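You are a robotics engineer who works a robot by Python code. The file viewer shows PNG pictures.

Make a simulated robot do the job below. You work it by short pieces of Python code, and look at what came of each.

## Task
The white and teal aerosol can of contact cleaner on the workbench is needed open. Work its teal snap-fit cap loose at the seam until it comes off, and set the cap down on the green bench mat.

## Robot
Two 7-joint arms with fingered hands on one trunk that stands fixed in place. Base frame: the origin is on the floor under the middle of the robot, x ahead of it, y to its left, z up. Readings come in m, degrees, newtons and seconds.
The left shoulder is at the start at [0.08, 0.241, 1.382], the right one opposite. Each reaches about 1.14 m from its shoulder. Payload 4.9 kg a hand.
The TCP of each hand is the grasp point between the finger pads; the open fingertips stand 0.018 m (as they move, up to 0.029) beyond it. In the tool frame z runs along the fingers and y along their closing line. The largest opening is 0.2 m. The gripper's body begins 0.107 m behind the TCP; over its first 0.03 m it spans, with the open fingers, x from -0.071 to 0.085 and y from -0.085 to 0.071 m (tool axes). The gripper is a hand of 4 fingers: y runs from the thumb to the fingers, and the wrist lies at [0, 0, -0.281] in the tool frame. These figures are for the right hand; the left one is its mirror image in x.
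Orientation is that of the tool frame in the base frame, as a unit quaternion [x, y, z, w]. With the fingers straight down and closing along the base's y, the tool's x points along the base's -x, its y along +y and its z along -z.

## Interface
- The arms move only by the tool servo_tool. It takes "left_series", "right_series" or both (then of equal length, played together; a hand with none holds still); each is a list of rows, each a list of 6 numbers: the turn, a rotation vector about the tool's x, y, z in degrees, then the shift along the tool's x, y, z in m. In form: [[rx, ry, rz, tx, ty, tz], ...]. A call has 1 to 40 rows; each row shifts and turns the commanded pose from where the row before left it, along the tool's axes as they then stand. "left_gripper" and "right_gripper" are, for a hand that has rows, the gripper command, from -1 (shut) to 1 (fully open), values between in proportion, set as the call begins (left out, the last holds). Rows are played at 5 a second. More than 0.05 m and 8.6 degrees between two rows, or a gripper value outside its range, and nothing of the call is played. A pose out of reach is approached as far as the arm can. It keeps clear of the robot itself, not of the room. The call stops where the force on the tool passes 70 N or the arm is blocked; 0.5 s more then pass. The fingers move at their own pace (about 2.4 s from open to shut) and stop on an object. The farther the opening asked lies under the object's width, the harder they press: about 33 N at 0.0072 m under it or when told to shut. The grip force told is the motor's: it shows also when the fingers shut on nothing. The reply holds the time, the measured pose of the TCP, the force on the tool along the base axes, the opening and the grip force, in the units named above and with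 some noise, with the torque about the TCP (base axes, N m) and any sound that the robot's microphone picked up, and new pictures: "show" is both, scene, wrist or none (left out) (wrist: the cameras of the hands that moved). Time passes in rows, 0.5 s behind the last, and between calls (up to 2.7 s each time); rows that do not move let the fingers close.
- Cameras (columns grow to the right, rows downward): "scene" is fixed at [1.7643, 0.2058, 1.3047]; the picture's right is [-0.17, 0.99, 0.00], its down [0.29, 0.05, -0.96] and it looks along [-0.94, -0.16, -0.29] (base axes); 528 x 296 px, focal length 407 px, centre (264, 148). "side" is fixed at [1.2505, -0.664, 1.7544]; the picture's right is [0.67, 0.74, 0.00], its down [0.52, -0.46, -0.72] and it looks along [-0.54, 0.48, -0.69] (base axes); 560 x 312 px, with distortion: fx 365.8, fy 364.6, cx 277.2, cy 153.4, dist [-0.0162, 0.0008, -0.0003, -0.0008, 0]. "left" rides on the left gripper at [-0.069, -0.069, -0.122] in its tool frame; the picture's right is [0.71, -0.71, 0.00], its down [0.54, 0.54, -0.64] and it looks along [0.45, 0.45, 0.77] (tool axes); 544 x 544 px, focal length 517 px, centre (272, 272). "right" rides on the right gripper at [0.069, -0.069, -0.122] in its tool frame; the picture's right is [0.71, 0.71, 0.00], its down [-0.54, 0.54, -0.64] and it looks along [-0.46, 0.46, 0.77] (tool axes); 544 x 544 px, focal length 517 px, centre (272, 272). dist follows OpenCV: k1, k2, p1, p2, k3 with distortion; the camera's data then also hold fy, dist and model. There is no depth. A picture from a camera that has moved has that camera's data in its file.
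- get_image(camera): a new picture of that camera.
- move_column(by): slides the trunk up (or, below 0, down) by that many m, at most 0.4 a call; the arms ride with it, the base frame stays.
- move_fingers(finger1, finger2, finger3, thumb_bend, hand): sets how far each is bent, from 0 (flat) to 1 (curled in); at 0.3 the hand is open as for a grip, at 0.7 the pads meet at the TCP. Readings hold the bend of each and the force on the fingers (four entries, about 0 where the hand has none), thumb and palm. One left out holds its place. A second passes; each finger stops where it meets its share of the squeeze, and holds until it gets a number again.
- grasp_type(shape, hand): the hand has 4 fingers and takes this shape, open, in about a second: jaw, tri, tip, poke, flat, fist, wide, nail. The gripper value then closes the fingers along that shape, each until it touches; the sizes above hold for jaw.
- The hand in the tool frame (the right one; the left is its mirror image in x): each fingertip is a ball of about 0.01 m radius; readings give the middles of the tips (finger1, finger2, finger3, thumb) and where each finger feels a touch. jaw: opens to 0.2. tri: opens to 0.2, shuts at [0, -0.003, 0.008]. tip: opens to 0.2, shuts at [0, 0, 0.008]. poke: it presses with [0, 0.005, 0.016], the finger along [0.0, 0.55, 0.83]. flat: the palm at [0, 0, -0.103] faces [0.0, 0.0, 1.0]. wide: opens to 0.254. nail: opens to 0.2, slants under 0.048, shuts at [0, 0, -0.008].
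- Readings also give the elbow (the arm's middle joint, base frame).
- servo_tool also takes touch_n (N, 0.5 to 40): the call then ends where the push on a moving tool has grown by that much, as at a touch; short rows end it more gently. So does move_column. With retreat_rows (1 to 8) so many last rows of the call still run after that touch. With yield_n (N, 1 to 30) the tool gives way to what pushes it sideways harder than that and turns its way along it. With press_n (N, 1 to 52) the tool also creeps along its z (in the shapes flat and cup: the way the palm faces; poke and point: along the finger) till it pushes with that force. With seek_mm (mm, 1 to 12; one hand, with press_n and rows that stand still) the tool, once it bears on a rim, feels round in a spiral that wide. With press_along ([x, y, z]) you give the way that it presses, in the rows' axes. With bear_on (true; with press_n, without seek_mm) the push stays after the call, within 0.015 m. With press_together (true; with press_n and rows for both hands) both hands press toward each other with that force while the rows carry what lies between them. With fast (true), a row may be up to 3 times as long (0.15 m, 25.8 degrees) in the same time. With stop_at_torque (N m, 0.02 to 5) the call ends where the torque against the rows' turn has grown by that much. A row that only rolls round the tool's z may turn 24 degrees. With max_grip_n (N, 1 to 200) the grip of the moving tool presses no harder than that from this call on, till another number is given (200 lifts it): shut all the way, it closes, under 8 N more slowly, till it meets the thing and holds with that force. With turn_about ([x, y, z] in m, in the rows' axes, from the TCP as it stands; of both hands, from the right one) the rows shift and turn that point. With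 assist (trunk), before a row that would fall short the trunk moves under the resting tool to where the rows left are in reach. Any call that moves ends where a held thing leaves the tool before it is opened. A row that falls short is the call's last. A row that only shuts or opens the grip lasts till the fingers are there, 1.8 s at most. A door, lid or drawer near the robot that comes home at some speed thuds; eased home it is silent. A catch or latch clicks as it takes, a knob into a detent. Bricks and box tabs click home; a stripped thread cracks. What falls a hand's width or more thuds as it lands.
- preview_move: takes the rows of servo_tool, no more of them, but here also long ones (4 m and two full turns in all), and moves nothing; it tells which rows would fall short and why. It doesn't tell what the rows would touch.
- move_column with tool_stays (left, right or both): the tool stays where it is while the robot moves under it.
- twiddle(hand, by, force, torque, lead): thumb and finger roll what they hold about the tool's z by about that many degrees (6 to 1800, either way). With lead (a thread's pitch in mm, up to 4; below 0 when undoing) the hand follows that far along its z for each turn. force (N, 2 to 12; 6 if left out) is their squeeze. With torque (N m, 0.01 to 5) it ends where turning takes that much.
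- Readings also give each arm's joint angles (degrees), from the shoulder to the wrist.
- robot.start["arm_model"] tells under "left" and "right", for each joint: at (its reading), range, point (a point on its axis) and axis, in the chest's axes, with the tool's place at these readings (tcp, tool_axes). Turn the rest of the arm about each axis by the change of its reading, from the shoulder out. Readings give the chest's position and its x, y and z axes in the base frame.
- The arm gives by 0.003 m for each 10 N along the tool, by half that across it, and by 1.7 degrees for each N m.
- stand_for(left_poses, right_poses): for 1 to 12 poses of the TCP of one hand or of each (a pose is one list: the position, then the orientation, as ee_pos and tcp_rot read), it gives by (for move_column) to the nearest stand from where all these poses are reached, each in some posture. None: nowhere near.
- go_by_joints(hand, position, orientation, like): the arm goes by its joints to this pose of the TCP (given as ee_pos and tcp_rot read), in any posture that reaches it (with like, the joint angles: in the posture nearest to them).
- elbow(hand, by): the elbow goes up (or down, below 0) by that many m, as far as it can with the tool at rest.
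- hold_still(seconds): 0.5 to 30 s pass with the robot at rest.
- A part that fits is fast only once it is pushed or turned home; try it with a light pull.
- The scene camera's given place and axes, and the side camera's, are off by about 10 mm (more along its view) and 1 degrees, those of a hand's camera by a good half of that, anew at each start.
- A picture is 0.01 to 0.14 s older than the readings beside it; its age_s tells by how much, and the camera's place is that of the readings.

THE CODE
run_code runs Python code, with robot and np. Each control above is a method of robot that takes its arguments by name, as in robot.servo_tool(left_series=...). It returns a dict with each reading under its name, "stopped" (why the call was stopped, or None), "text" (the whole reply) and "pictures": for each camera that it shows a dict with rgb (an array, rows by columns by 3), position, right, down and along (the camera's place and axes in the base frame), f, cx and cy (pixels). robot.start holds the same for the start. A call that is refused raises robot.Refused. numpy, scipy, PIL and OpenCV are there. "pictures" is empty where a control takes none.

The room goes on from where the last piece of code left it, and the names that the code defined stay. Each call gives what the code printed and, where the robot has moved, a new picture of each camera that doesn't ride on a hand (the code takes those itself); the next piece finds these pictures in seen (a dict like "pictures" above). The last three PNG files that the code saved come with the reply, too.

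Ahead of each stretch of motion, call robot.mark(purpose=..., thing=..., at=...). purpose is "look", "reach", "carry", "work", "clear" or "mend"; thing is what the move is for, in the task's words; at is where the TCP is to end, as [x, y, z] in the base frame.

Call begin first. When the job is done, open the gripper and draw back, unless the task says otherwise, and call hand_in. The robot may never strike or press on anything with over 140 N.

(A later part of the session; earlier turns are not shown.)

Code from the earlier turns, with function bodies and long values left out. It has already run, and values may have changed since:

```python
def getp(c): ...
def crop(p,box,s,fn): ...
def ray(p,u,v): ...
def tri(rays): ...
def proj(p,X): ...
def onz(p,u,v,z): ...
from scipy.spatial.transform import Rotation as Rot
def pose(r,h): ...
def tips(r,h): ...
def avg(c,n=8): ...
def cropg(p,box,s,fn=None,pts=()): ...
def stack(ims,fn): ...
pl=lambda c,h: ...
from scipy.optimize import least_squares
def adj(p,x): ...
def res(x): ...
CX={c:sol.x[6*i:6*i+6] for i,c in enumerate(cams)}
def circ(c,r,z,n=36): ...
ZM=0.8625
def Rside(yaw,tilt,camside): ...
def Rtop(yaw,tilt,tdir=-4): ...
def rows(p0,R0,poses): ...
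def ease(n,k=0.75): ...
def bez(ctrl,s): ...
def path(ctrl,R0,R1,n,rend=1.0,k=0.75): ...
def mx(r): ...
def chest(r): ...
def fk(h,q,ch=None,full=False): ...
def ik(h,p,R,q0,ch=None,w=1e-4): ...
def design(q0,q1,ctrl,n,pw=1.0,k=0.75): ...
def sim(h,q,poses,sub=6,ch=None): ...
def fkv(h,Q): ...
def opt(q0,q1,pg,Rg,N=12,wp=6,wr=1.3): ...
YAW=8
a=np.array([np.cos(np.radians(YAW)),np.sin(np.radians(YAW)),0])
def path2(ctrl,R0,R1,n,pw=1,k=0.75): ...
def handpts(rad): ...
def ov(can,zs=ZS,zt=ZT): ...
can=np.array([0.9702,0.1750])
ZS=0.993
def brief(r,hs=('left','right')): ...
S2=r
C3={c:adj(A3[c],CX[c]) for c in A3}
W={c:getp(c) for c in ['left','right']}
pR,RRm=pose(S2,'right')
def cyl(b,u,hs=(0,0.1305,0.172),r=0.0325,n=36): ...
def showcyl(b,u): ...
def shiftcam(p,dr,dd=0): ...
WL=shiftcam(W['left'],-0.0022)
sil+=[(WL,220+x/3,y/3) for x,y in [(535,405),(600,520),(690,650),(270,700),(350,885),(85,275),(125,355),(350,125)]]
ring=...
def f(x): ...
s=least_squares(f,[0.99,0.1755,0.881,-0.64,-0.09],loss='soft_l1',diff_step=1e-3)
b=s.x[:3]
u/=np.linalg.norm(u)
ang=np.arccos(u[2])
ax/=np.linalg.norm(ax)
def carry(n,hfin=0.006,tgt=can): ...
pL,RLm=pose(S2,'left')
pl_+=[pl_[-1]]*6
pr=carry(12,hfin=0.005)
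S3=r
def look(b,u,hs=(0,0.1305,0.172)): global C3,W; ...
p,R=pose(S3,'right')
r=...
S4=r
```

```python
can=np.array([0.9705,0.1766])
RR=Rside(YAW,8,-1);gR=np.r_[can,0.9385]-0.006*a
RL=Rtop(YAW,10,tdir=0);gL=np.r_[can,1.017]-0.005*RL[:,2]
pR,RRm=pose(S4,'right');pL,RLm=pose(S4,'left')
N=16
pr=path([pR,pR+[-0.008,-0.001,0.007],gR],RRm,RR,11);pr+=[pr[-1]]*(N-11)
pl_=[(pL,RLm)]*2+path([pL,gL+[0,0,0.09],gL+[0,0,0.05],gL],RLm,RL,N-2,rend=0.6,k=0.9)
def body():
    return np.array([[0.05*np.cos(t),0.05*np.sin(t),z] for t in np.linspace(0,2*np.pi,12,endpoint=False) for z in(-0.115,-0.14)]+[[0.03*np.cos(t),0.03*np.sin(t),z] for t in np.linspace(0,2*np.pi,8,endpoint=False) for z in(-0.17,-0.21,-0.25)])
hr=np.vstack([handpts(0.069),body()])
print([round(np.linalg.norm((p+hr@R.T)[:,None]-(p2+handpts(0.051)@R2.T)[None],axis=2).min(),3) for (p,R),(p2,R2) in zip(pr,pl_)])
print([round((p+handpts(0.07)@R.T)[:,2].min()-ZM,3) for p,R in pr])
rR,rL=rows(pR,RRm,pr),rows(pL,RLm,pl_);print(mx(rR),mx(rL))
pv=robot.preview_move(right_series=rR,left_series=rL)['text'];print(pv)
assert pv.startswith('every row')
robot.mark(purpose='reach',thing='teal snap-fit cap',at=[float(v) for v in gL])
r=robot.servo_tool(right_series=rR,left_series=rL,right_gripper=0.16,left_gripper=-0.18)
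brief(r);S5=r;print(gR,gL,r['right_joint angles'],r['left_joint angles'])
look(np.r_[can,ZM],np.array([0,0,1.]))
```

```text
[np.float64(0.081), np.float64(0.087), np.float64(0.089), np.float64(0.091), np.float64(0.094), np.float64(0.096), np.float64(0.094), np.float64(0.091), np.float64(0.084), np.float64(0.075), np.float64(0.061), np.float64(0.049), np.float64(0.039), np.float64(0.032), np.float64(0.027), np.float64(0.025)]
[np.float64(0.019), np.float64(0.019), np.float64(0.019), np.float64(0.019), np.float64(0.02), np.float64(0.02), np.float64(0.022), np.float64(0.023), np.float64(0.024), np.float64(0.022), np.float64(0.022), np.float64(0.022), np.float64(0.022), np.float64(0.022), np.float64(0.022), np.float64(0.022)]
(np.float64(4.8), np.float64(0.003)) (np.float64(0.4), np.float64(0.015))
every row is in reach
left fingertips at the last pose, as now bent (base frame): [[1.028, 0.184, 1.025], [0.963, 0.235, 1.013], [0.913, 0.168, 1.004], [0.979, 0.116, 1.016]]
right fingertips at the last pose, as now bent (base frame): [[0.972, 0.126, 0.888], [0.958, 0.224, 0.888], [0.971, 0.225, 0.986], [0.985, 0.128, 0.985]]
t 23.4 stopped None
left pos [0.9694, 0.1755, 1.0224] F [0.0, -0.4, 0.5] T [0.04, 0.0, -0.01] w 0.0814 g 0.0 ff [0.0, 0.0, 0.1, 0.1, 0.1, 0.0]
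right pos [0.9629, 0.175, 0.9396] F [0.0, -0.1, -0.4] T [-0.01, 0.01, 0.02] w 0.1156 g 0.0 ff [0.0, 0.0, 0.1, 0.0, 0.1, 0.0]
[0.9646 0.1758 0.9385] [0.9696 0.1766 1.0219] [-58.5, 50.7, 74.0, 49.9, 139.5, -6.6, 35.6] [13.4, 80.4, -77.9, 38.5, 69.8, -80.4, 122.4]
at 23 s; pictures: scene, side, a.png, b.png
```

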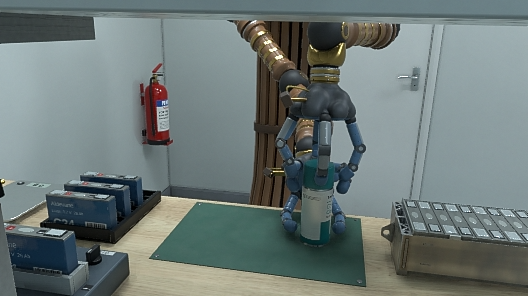

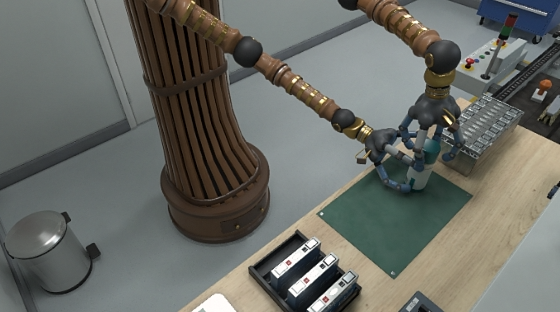

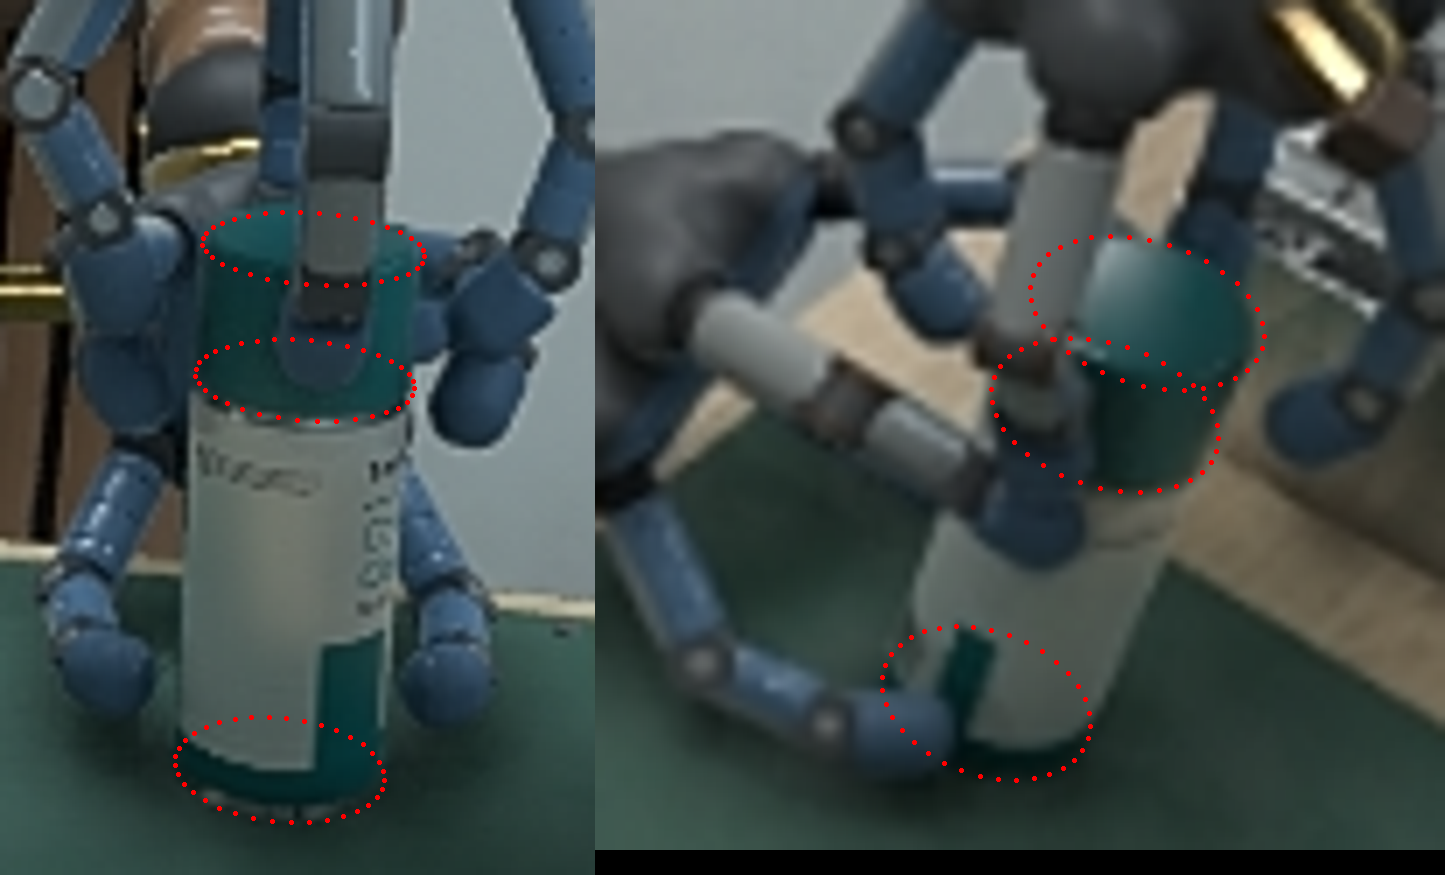

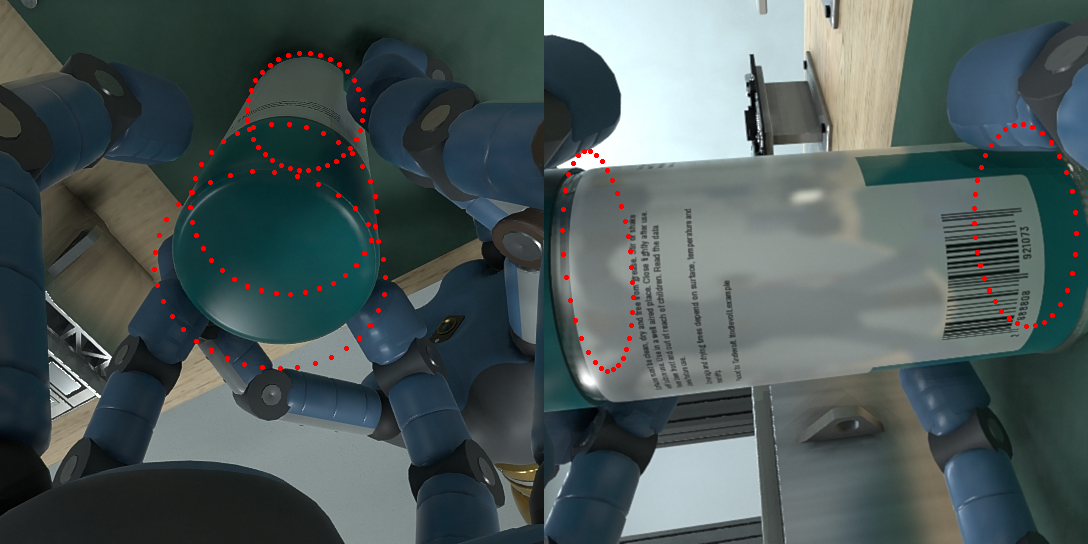

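```python
robot.mark(purpose='reach',thing='teal snap-fit cap',at=[float(v) for v in gL])
r=robot.servo_tool(left_series=[[0]*6]*4,left_gripper=-1)
brief(r);S6=r
p,R=pose(r,'left');print(r['left_fingertips'],r['left_bend'],r.get('left_mean force'));print(tips(r,'left'));print(r['left_touch'])
print([None if t is None else (p+R@np.array(t)) for t in r['left_touch']])
look(np.r_[can,ZM],np.array([0,0,1.]))
```

```text
t 25.2 stopped None
left pos [0.9696, 0.176, 1.0221] F [-1.1, 0.5, -0.2] T [-0.07, 0.15, 0.01] w 0.0609 g 33.3 ff [28.8, 28.1, 29.2, 0.0, 30.1, 0.0]
right pos [0.9628, 0.1751, 0.9396] F [-0.1, 0.7, 0.3] T [-0.01, 0.0, -0.01] w 0.1156 g 0.0 ff [0.1, 0.1, 0.0, 0.0, 0.1, 0.0]
[[-0.0392, -0.0005, 0.0068], [0.0003, 0.0397, 0.0066], [0.0402, 0.0013, 0.007], [-0.0004, -0.0377, 0.0077]] [0.59, 0.58, 0.58, 0.58] [-0.02, -0.51, 0.3]
[[1.0091 0.181  1.0221]
 [0.9649 0.2153 1.0148]
 [0.9314 0.1717 1.0083]
 [0.9765 0.1388 1.0153]]
[[-0.0332, 0.0001, 0.0054], [-0.0008, 0.0334, 0.0063], [0.0335, 0.0011, 0.0083], [0.0005, -0.0317, 0.0069]]
[array([1.0029, 0.1808, 1.0224]), array([0.9668, 0.2092, 1.0154]), array([0.9382, 0.1724, 1.0082]), array([0.9747, 0.1446, 1.0159])]
at 25 s; pictures: scene, side, a.png, b.png
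```

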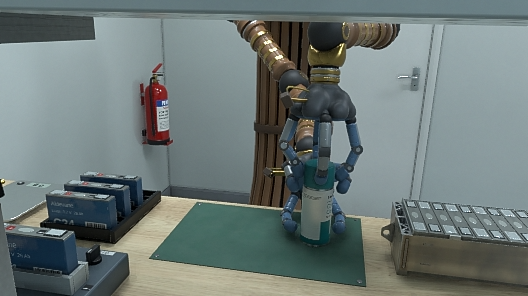

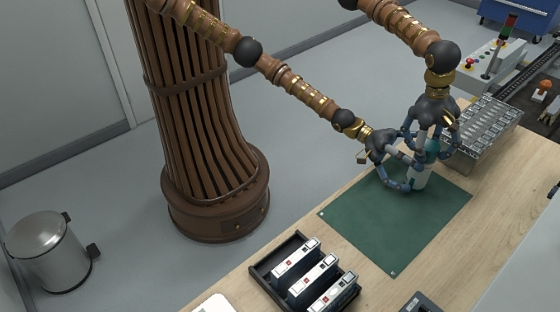

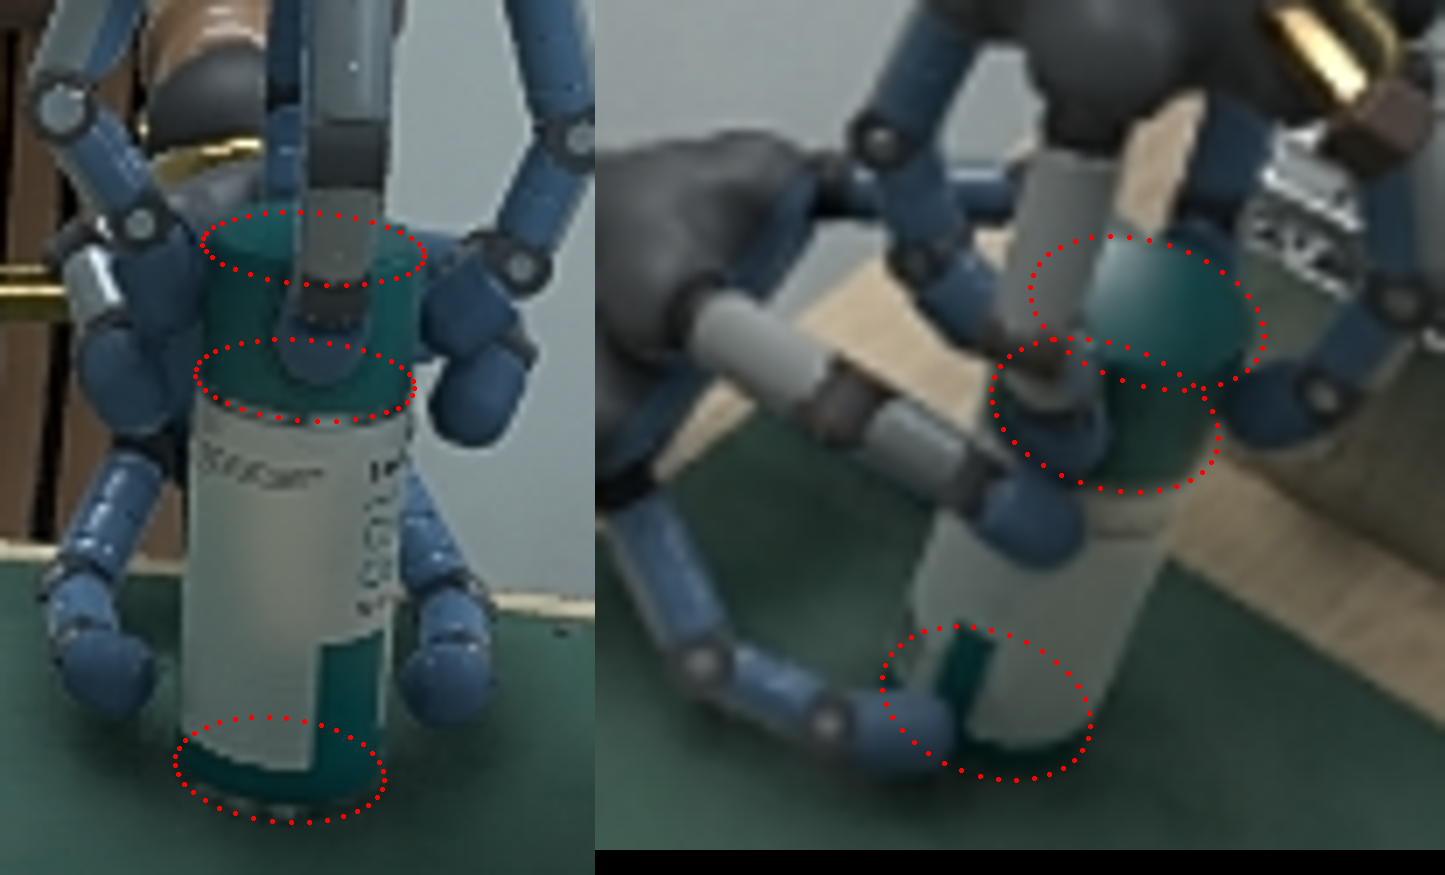

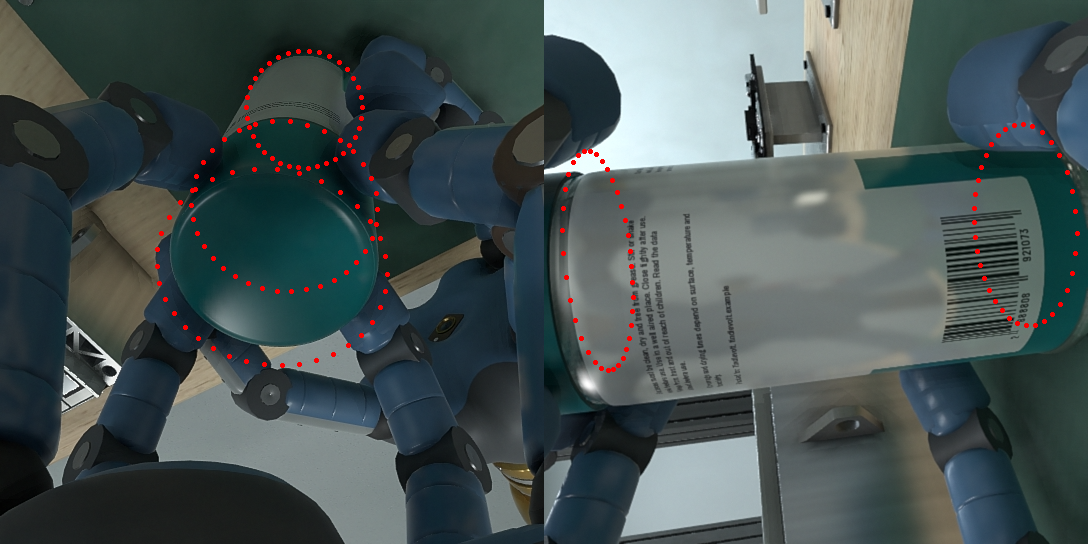

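```python
p,R=pose(S6,'right')
tg=p+0.002*a+[0,0.0005,-0.0005]
robot.mark(purpose='reach',thing='aerosol can of contact cleaner',at=[float(v) for v in tg])
r=robot.servo_tool(right_series=rows(p,R,[(tg,R)]*5),right_gripper=-0.2)
def full(r):
    brief(r)
    for h in ['left','right']:
        p,R=pose(r,h)
        print(h,'mean',r.get(h+'_mean force'),'bend',r[h+'_bend'],'tips',tips(r,h).round(4).tolist())
        if h+'_touch' in r: print('   touch',[None if t is None else (p+R@np.array(t)).round(4).tolist() for t in r[h+'_touch']])
    for k in r:
        if 'sound' in k or 'hear' in k: print(k,r[k])
full(r);S7=r
look(np.r_[can,ZM],np.array([0,0,1.]))
```

```text
t 26.7 stopped None
left pos [0.9688, 0.1752, 1.0226] F [-5.3, 0.4, 0.1] T [0.0, 0.17, -0.05] w 0.0609 g 33.2 ff [28.7, 29.1, 31.1, 0.1, 30.1, 0.0]
right pos [0.9671, 0.1752, 0.9403] F [6.4, -0.4, 0.7] T [0.08, 0.28, 0.03] w 0.0871 g 32.5 ff [24.6, 25.3, 26.5, 0.1, 27.5, 0.0]
left mean [-3.21, 0.05, 0.03] bend [0.59, 0.58, 0.58, 0.58] tips [[1.0067, 0.1811, 1.0226], [0.9643, 0.2145, 1.0153], [0.9306, 0.1704, 1.0078], [0.975, 0.1381, 1.0172]]
   touch [[1.0011, 0.1796, 1.0215], [0.9659, 0.2089, 1.0159], [0.9371, 0.1721, 1.0081], [0.9735, 0.1442, 1.016]]
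right mean [3.75, -0.16, 0.71] bend [0.57, 0.56, 0.55, 0.52] tips [[0.9737, 0.1375, 0.914], [0.9626, 0.2143, 0.9125], [0.9714, 0.2161, 0.9671], [0.9834, 0.1409, 0.9748]]
   touch [[0.9717, 0.1434, 0.9134], [0.9632, 0.2091, 0.9136], [0.9706, 0.2092, 0.9678], [0.9795, 0.1459, 0.9755]]
at 27 s; pictures: scene, side, a.png, b.png
```

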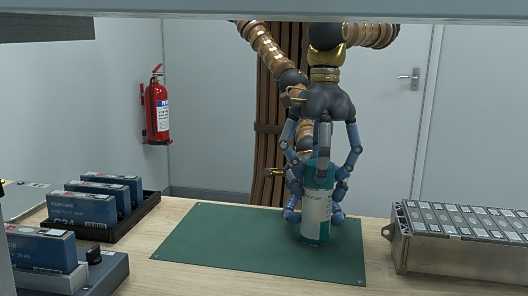

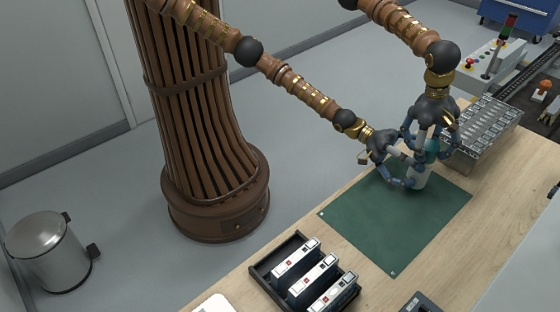

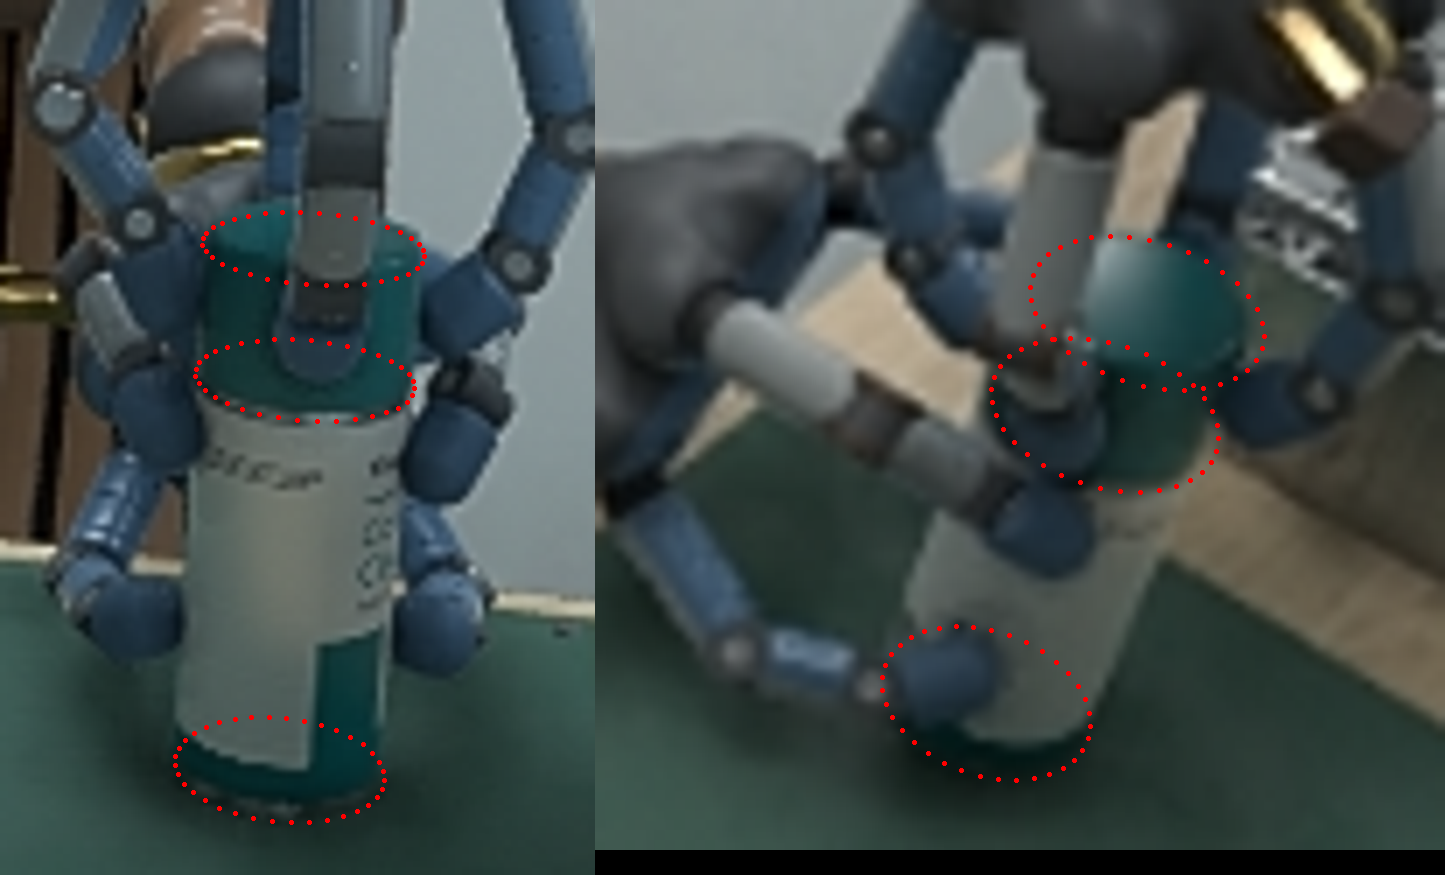

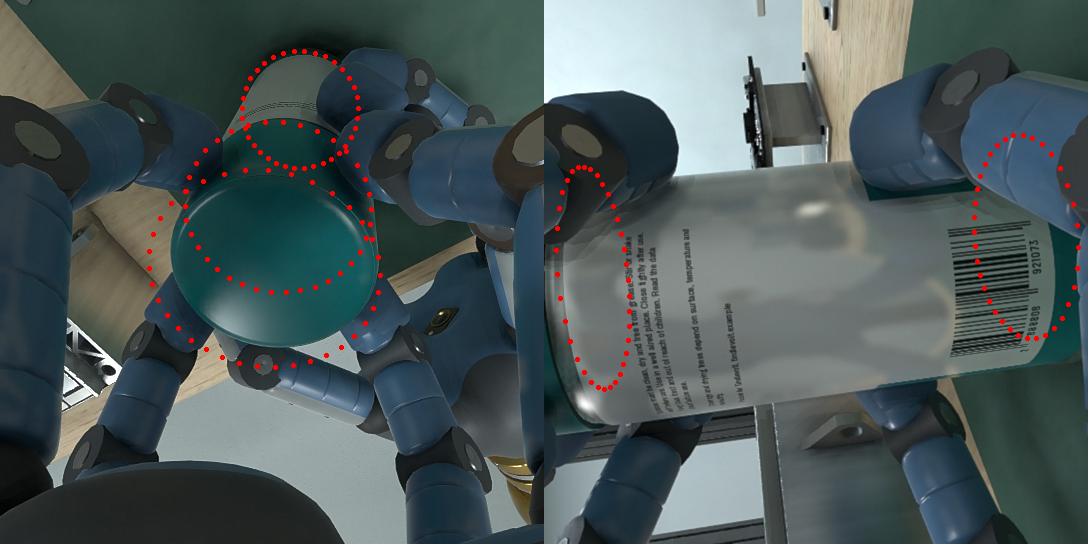

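```python
pL0_,RL0_=pose(S6,'left')
seam=np.array([0.9706,0.1768,ZS])
def capPose(h,th,dx=-0.002):
    Q=Rot.from_rotvec(a*np.radians(th)).as_matrix()
    return seam+np.array([dx,0,h])+Q@(pL0_-seam),Q@RL0_
state=dict(h=0.,th=0.,dx=0.)
def rock(h,th,n=5,dx=-0.002,hold=2):
    p0,R0=capPose(state['h'],state['th'],state['dx'])
    ps=[capPose(state['h']+(h-state['h'])*e,state['th']+(th-state['th'])*e,state['dx']+(dx-state['dx'])*e) for e in ease(n,0.5)]
    ps+=[ps[-1]]*hold
    r=robot.servo_tool(left_series=rows(p0,R0,ps))
    state.update(h=h,th=th,dx=dx);return r
robot.mark(purpose='work',thing='teal snap-fit cap',at=[float(v) for v in pL0_+[0,0,0.012]])
r=rock(0.008,4,n=6)
full(r);print(r['text'][:200]);S8=r
look(np.r_[can,ZM],np.array([0,0,1.]))
```

```text
t 28.8 stopped None
left pos [0.9689, 0.174, 1.0301] F [0.1, -0.3, -0.3] T [0.0, 0.02, 0.0] w 0.0609 g 32.8 ff [30.9, 28.4, 28.2, 0.1, 31.4, 0.0]
right pos [0.9658, 0.1757, 0.9395] F [2.4, 1.4, 3.7] T [0.01, 0.06, -0.02] w 0.0872 g 32.6 ff [32.6, 32.8, 33.2, 0.0, 32.1, 0.0]
left mean [-0.03, 0.02, -0.27] bend [0.59, 0.58, 0.58, 0.58] tips [[1.008, 0.1793, 1.0294], [0.966, 0.2136, 1.0249], [0.9311, 0.171, 1.0166], [0.9757, 0.1375, 1.0221]]
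   touch [[1.0019, 0.1776, 1.0293], [0.9667, 0.2077, 1.0244], [0.9369, 0.1708, 1.0166], [0.9735, 0.1441, 1.0222]]
right mean [1.43, 0.52, 3.41] bend [0.57, 0.55, 0.55, 0.52] tips [[0.9716, 0.1387, 0.912], [0.9616, 0.2159, 0.9116], [0.97, 0.2166, 0.9663], [0.9818, 0.1413, 0.9741]]
   touch [[0.9702, 0.1444, 0.9132], [0.9629, 0.2097, 0.9121], [0.9687, 0.2094, 0.9677], [0.9785, 0.1462, 0.9749]]
heard pop
time_s: 28.8
left_ee_pos: [0.9689, 0.174, 1.0301]
left_tcp_rot: [-0.069, 0.994, 0.029, 0.085]
left_wrist_force: [0.1, -0.3, -0.3]
left_mean force: [-0.03, 0.02, -0.27]
left_wrist_torque: [0.0, 0.02, 0
at 29 s; pictures: scene, side, a.png, b.png
```

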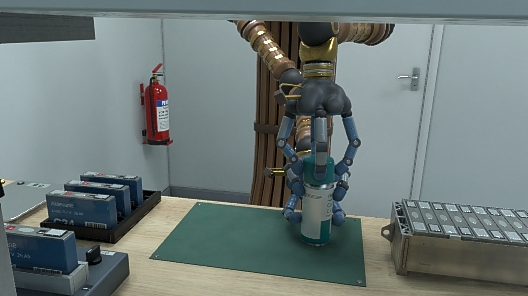

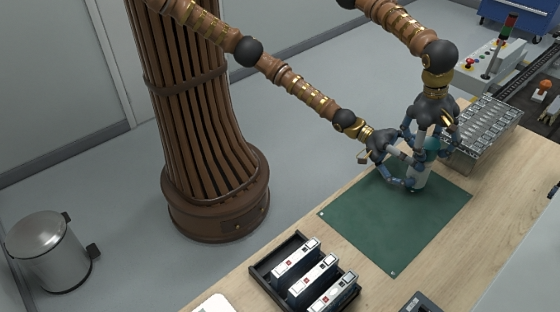

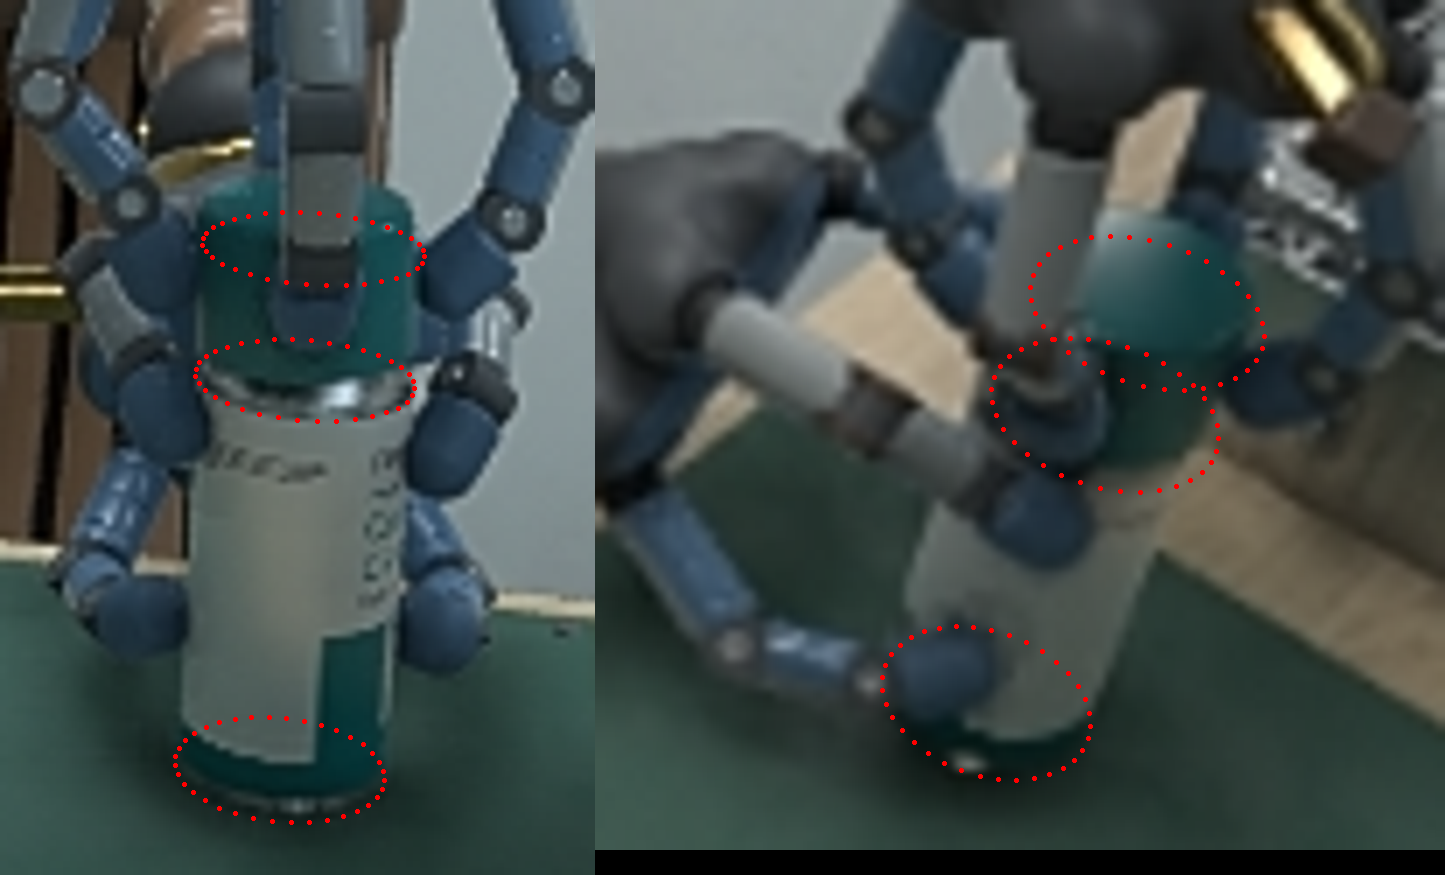

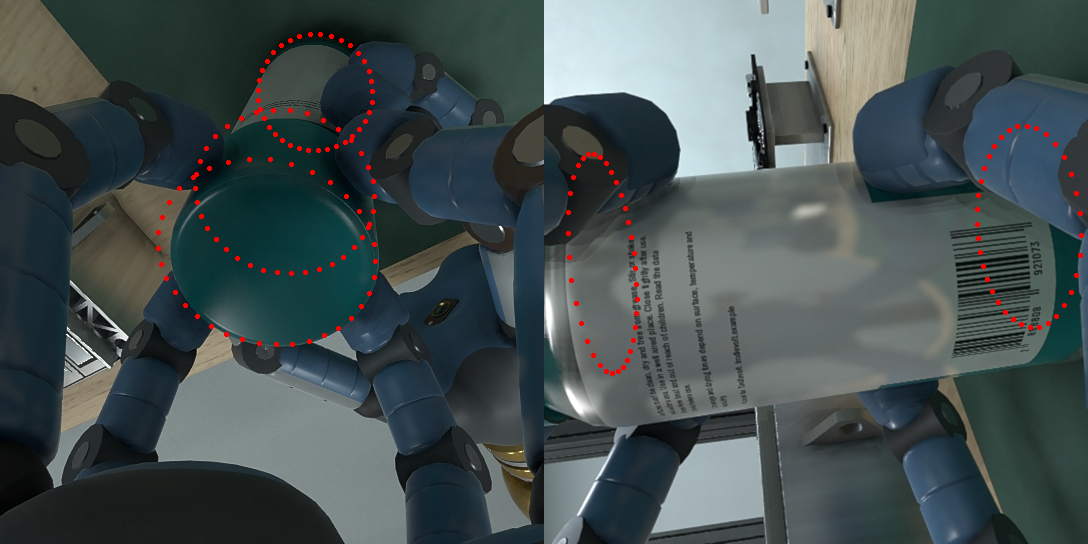

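```python
robot.mark(purpose='carry',thing='teal snap-fit cap',at=[float(v) for v in capPose(0.07,0)[0]])
r=rock(0.07,0,n=8,hold=0)
full(r);S9=r
C3={c:adj(avg(c,4),CX[c]) for c in ['scene','side']}
pts=cyl(np.r_[can,ZM],np.array([0,0,1.]),(0,0.126))
stack([cropg(C3['scene'],(275,110,360,255),6,pts=[proj(C3['scene'],x) for x in pts]),cropg(C3['side'],(375,100,470,200),9,pts=[proj(C3['side'],x) for x in pts])],'a.png')
stack([cropg(getp(c),(0,0,544,544),1) for c in ['left','right']],'b.png')
```

```text
t 31.0 stopped None
left pos [0.9661, 0.1753, 1.0927] F [-0.7, -0.8, -0.8] T [-0.01, 0.04, -0.02] w 0.0609 g 32.8 ff [29.7, 28.3, 29.1, 0.0, 31.9, 0.1]
right pos [0.966, 0.1754, 0.9398] F [0.7, 1.0, 5.9] T [0.12, 0.19, -0.05] w 0.0876 g 32.4 ff [32.1, 34.1, 33.7, 0.0, 33.7, 0.1]
left mean None bend [0.59, 0.58, 0.58, 0.58] tips [[1.0052, 0.1805, 1.0919], [0.9615, 0.2154, 1.0842], [0.9296, 0.1692, 1.0791], [0.9729, 0.1384, 1.087]]
   touch [[0.9989, 0.1788, 1.0919], [0.9632, 0.2085, 1.0856], [0.9341, 0.1715, 1.0786], [0.9711, 0.1431, 1.0861]]
right mean None bend [0.56, 0.55, 0.55, 0.52] tips [[0.9719, 0.1384, 0.9123], [0.9609, 0.215, 0.9104], [0.9702, 0.2162, 0.9666], [0.9823, 0.1411, 0.9742]]
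   touch [[0.9699, 0.144, 0.913], [0.963, 0.2087, 0.9116], [0.9689, 0.2087, 0.9663], [0.9785, 0.1467, 0.9751]]
at 31 s; pictures: scene, side, a.png, b.png
```

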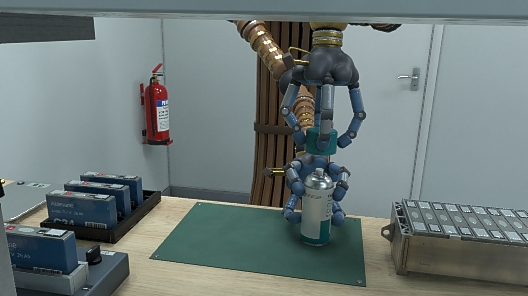

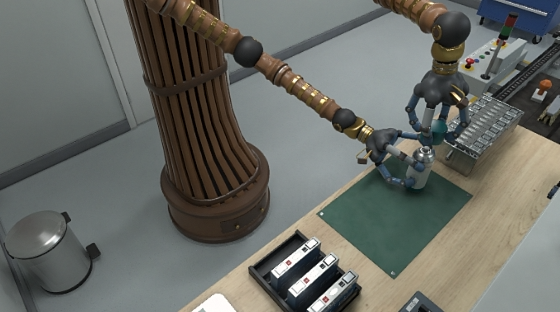

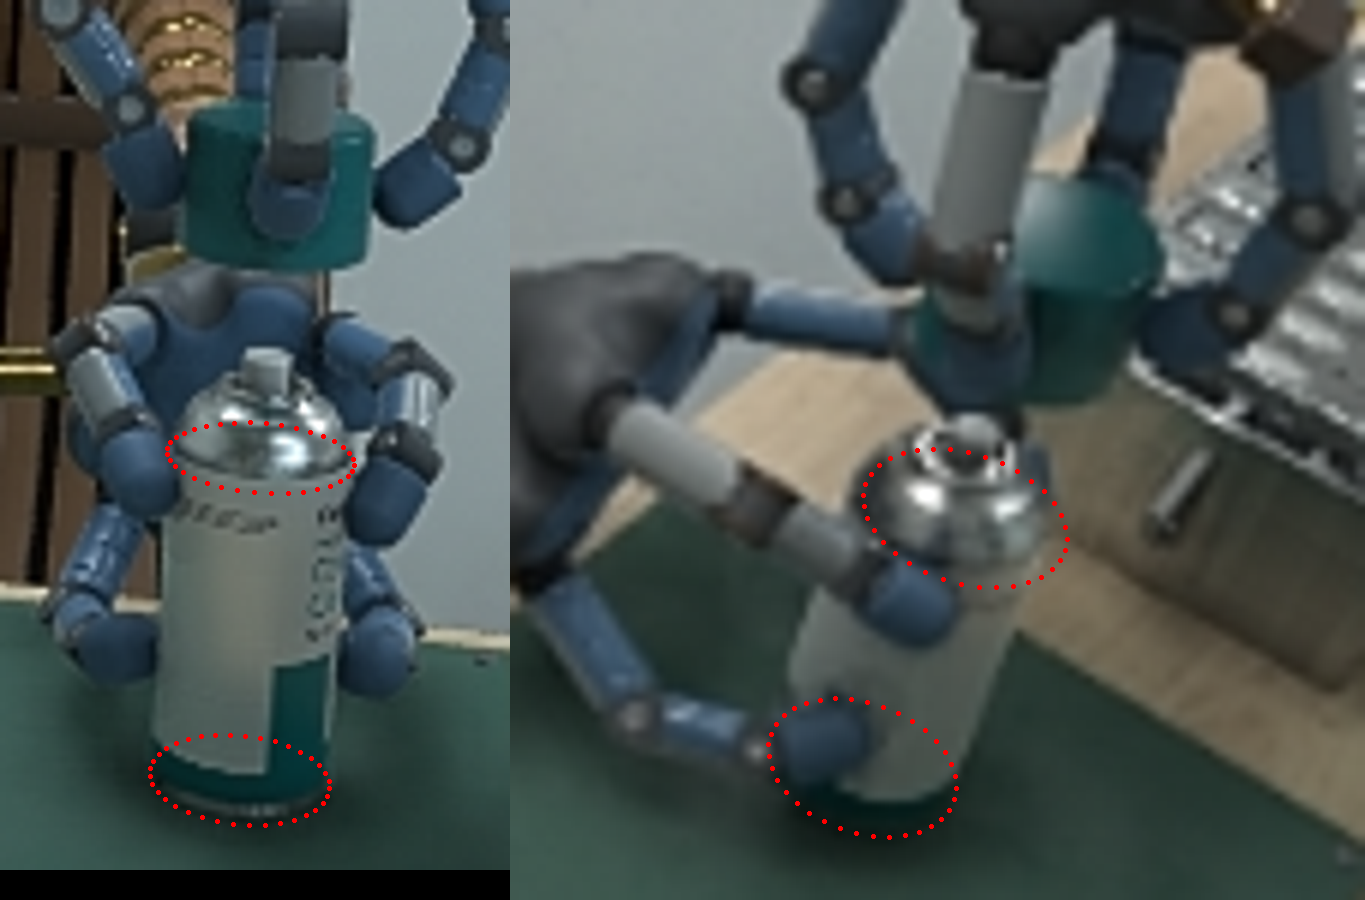

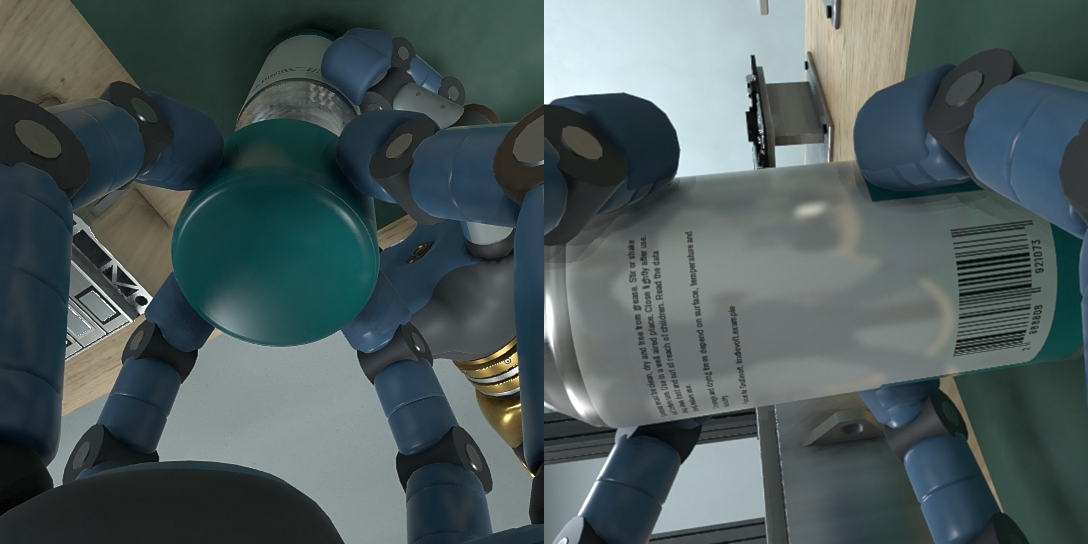

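```python
pR,RRm=pose(S9,'right');pL,RLm=pose(S9,'left')
back=pR-0.165*a+[0,0,0.04]
spot=np.array([0.91,0.02]);place=np.r_[spot-0.001*a[:2],ZM+(pL0_[2]-ZS)]
N=18
RRb=Rside(YAW,22,-1)
pr=path([pR,pR-0.09*a+[0,0,0.003],back],RRm,RRb,10);pr=path2([pR,pR-0.09*a+[0,0,0.003],back],RRm,RRb,10,pw=2);pr+=[pr[-1]]*(N-10)
pl_=path([pL,[0.945,0.06,1.10],np.r_[place[:2],1.04],place+[0,0,0.008]],RLm,RL0_,N,k=0.9)
hr=np.vstack([handpts(0.075),body(),[[0.069,-0.069,-0.122]]])
print([round(np.linalg.norm((p+hr@R.T)[:,None]-(p2+handpts(0.041)@R2.T)[None],axis=2).min(),3) for (p,R),(p2,R2) in zip(pr,pl_)])
def dcan(X): return np.hypot(np.clip(np.linalg.norm(X[:,:2]-can,axis=1)-0.033,0,None),np.clip(X[:,2]-1.035,0,None)).min()
print([round(dcan(p2+handpts(0.041)@R2.T),3) for p2,R2 in pl_])
rR,rL=rows(pR,RRm,pr),rows(pL,RLm,pl_);print(mx(rR),mx(rL))
pv=robot.preview_move(right_series=rR,left_series=rL)['text'];print(pv);assert pv.startswith('every row')
robot.mark(purpose='clear',thing='aerosol can of contact cleaner',at=[float(v) for v in back])
r=robot.servo_tool(right_series=[[0]*6]*3,right_gripper=0.25)
brief(r);S10=r
C3={c:adj(avg(c,4),CX[c]) for c in ['scene','side']}
stack([cropg(C3['scene'],(275,110,360,255),6,pts=[proj(C3['scene'],x) for x in pts]),cropg(C3['side'],(375,100,470,200),9,pts=[proj(C3['side'],x) for x in pts])],'a.png')
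```

```text
[np.float64(0.089), np.float64(0.088), np.float64(0.085), np.float64(0.078), np.float64(0.072), np.float64(0.069), np.float64(0.067), np.float64(0.07), np.float64(0.071), np.float64(0.074), np.float64(0.064), np.float64(0.056), np.float64(0.057), np.float64(0.06), np.float64(0.054), np.float64(0.05), np.float64(0.049), np.float64(0.048)]
[np.float64(0.045), np.float64(0.046), np.float64(0.049), np.float64(0.049), np.float64(0.046), np.float64(0.043), np.float64(0.045), np.float64(0.054), np.float64(0.067), np.float64(0.066), np.float64(0.065), np.float64(0.069), np.float64(0.072), np.float64(0.074), np.float64(0.075), np.float64(0.075), np.float64(0.075), np.float64(0.075)]
(np.float64(2.5), np.float64(0.024)) (np.float64(0.0), np.float64(0.025))
every row is in reach
left fingertips at the last pose, as now bent (base frame): [[0.95, 0.025, 0.899], [0.907, 0.06, 0.891], [0.873, 0.014, 0.885], [0.917, -0.018, 0.893]]
right fingertips at the last pose, as now bent (base frame): [[0.802, 0.113, 0.95], [0.791, 0.19, 0.949], [0.813, 0.193, 1.001], [0.826, 0.119, 1.008]]
t 33.6 stopped None
left pos [0.9665, 0.1754, 1.0928] F [0.2, 0.5, 0.4] T [-0.01, 0.03, 0.04] w 0.0608 g 32.5 ff [30.2, 29.1, 28.9, 0.0, 33.2, 0.0]
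right pos [0.9658, 0.1761, 0.9402] F [0.2, 0.2, 0.0] T [-0.01, 0.01, -0.04] w 0.1255 g 0.1 ff [0.0, 0.0, 0.0, 0.0, 0.0, 0.0]
at 34 s; pictures: scene, side, a.png
```

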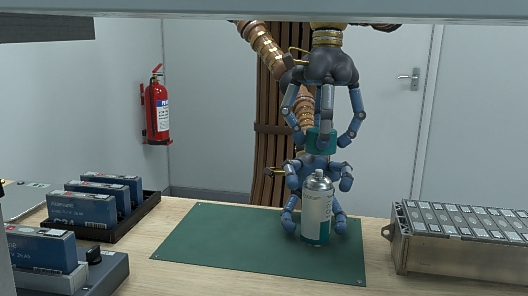

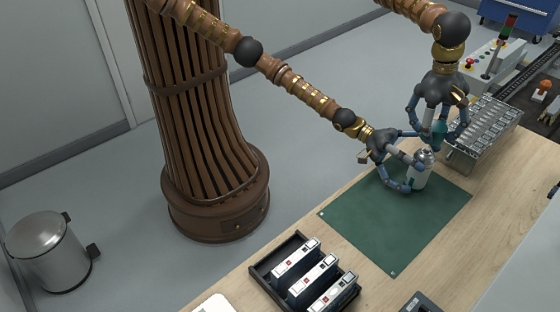

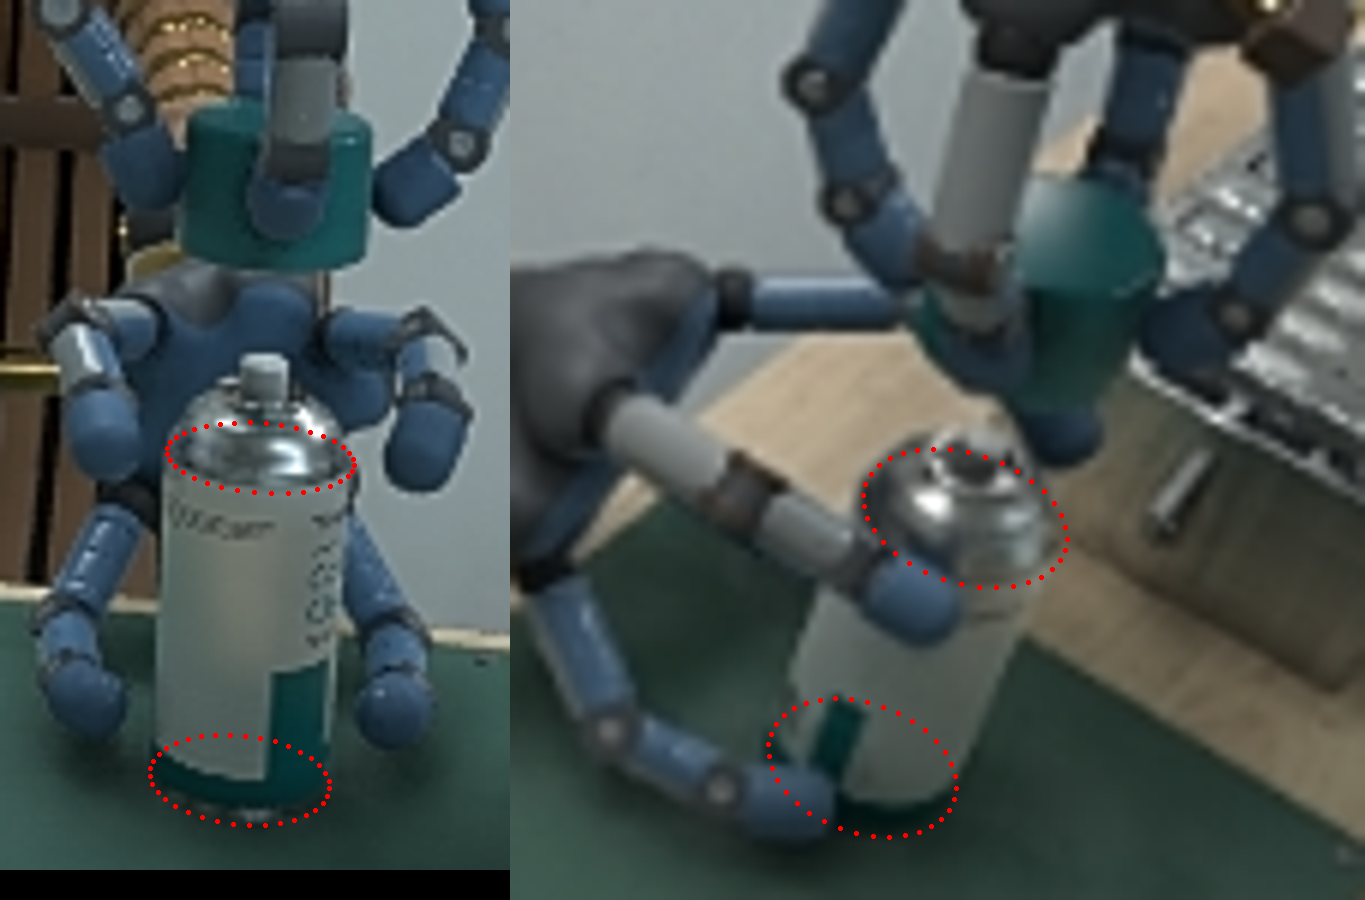

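```python
pR,RRm=pose(S10,'right');pL,RLm=pose(S10,'left')
back=pR-0.185*a+[0,0,0.045]
pr=path2([pR,pR-0.10*a+[0,0,0.003],back],RRm,RRb,10,pw=2);pr+=[pr[-1]]*(N-10)
pl_=path([pL,[0.945,0.06,1.10],np.r_[place[:2],1.04],place+[0,0,0.008]],RLm,RL0_,N,k=0.9)
rR,rL=rows(pR,RRm,pr),rows(pL,RLm,pl_)
pv=robot.preview_move(right_series=rR,left_series=rL)['text'];assert pv.startswith('every row'),pv
robot.mark(purpose='carry',thing='teal snap-fit cap',at=[float(v) for v in place])
r=robot.servo_tool(right_series=rR,left_series=rL)
brief(r)
if r['stopped'] is None and np.linalg.norm(r['left_wrist_force'])<2.5:
    p,R=pose(r,'left')
    r=robot.servo_tool(left_series=rows(p,R,[(p+[0,0,-0.002*k],R) for k in range(1,8)]),touch_n=2)
    full(r)
S11=r;print(place)
C3={c:adj(avg(c,4),CX[c]) for c in ['scene','side']}
pts=cyl(np.r_[spot,ZM],np.array([0,0,1.]),(0,))
stack([cropg(C3['scene'],(195,140,350,260),5,pts=[proj(C3['scene'],x) for x in pts]),cropg(C3['side'],(320,120,450,240),6,pts=[proj(C3['side'],x) for x in pts])],'a.png')
stack([cropg(getp(c),(0,0,544,544),1) for c in ['left','right']],'b.png')
```

```text
t 38.3 stopped None
left pos [0.9111, 0.0195, 0.899] F [-0.5, 0.4, -0.1] T [0.03, 0.01, -0.02] w 0.061 g 32.8 ff [30.8, 28.0, 28.3, 0.0, 32.8, 0.0]
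right pos [0.7818, 0.149, 0.9836] F [-0.3, 1.0, -0.1] T [-0.03, 0.0, 0.0] w 0.1254 g 0.0 ff [0.1, 0.0, 0.0, 0.1, 0.0, 0.0]
t 40.0 stopped stopped in row 6 (left hand): the force on the tool changed by as much as was asked; the commanded pose now lies on the row's line, as far along as the tool got
left pos [0.9112, 0.0203, 0.8927] F [-0.3, 0.5, 0.9] T [0.0, 0.03, 0.0] w 0.061 g 33.5 ff [31.4, 28.3, 28.7, 0.0, 33.2, 0.0]
right pos [0.782, 0.149, 0.9835] F [0.5, 1.7, -0.1] T [0.0, 0.02, -0.01] w 0.1254 g 0.1 ff [0.0, 0.1, 0.0, 0.1, 0.0, 0.0]
left mean None bend [0.59, 0.59, 0.58, 0.58] tips [[0.9509, 0.025, 0.8922], [0.907, 0.0584, 0.8849], [0.8747, 0.0141, 0.879], [0.918, -0.0166, 0.8871]]
   touch [[0.9438, 0.0244, 0.8928], [0.9088, 0.0536, 0.8856], [0.8797, 0.0158, 0.8793], [0.916, -0.0116, 0.8867]]
right mean None bend [0.45, 0.45, 0.45, 0.45] tips [[0.7777, 0.0975, 0.9337], [0.7634, 0.1973, 0.9332], [0.801, 0.2027, 1.0278], [0.8164, 0.1015, 1.028]]
[0.909  0.0199 0.8916]
at 40 s; pictures: scene, side, a.png, b.png
```

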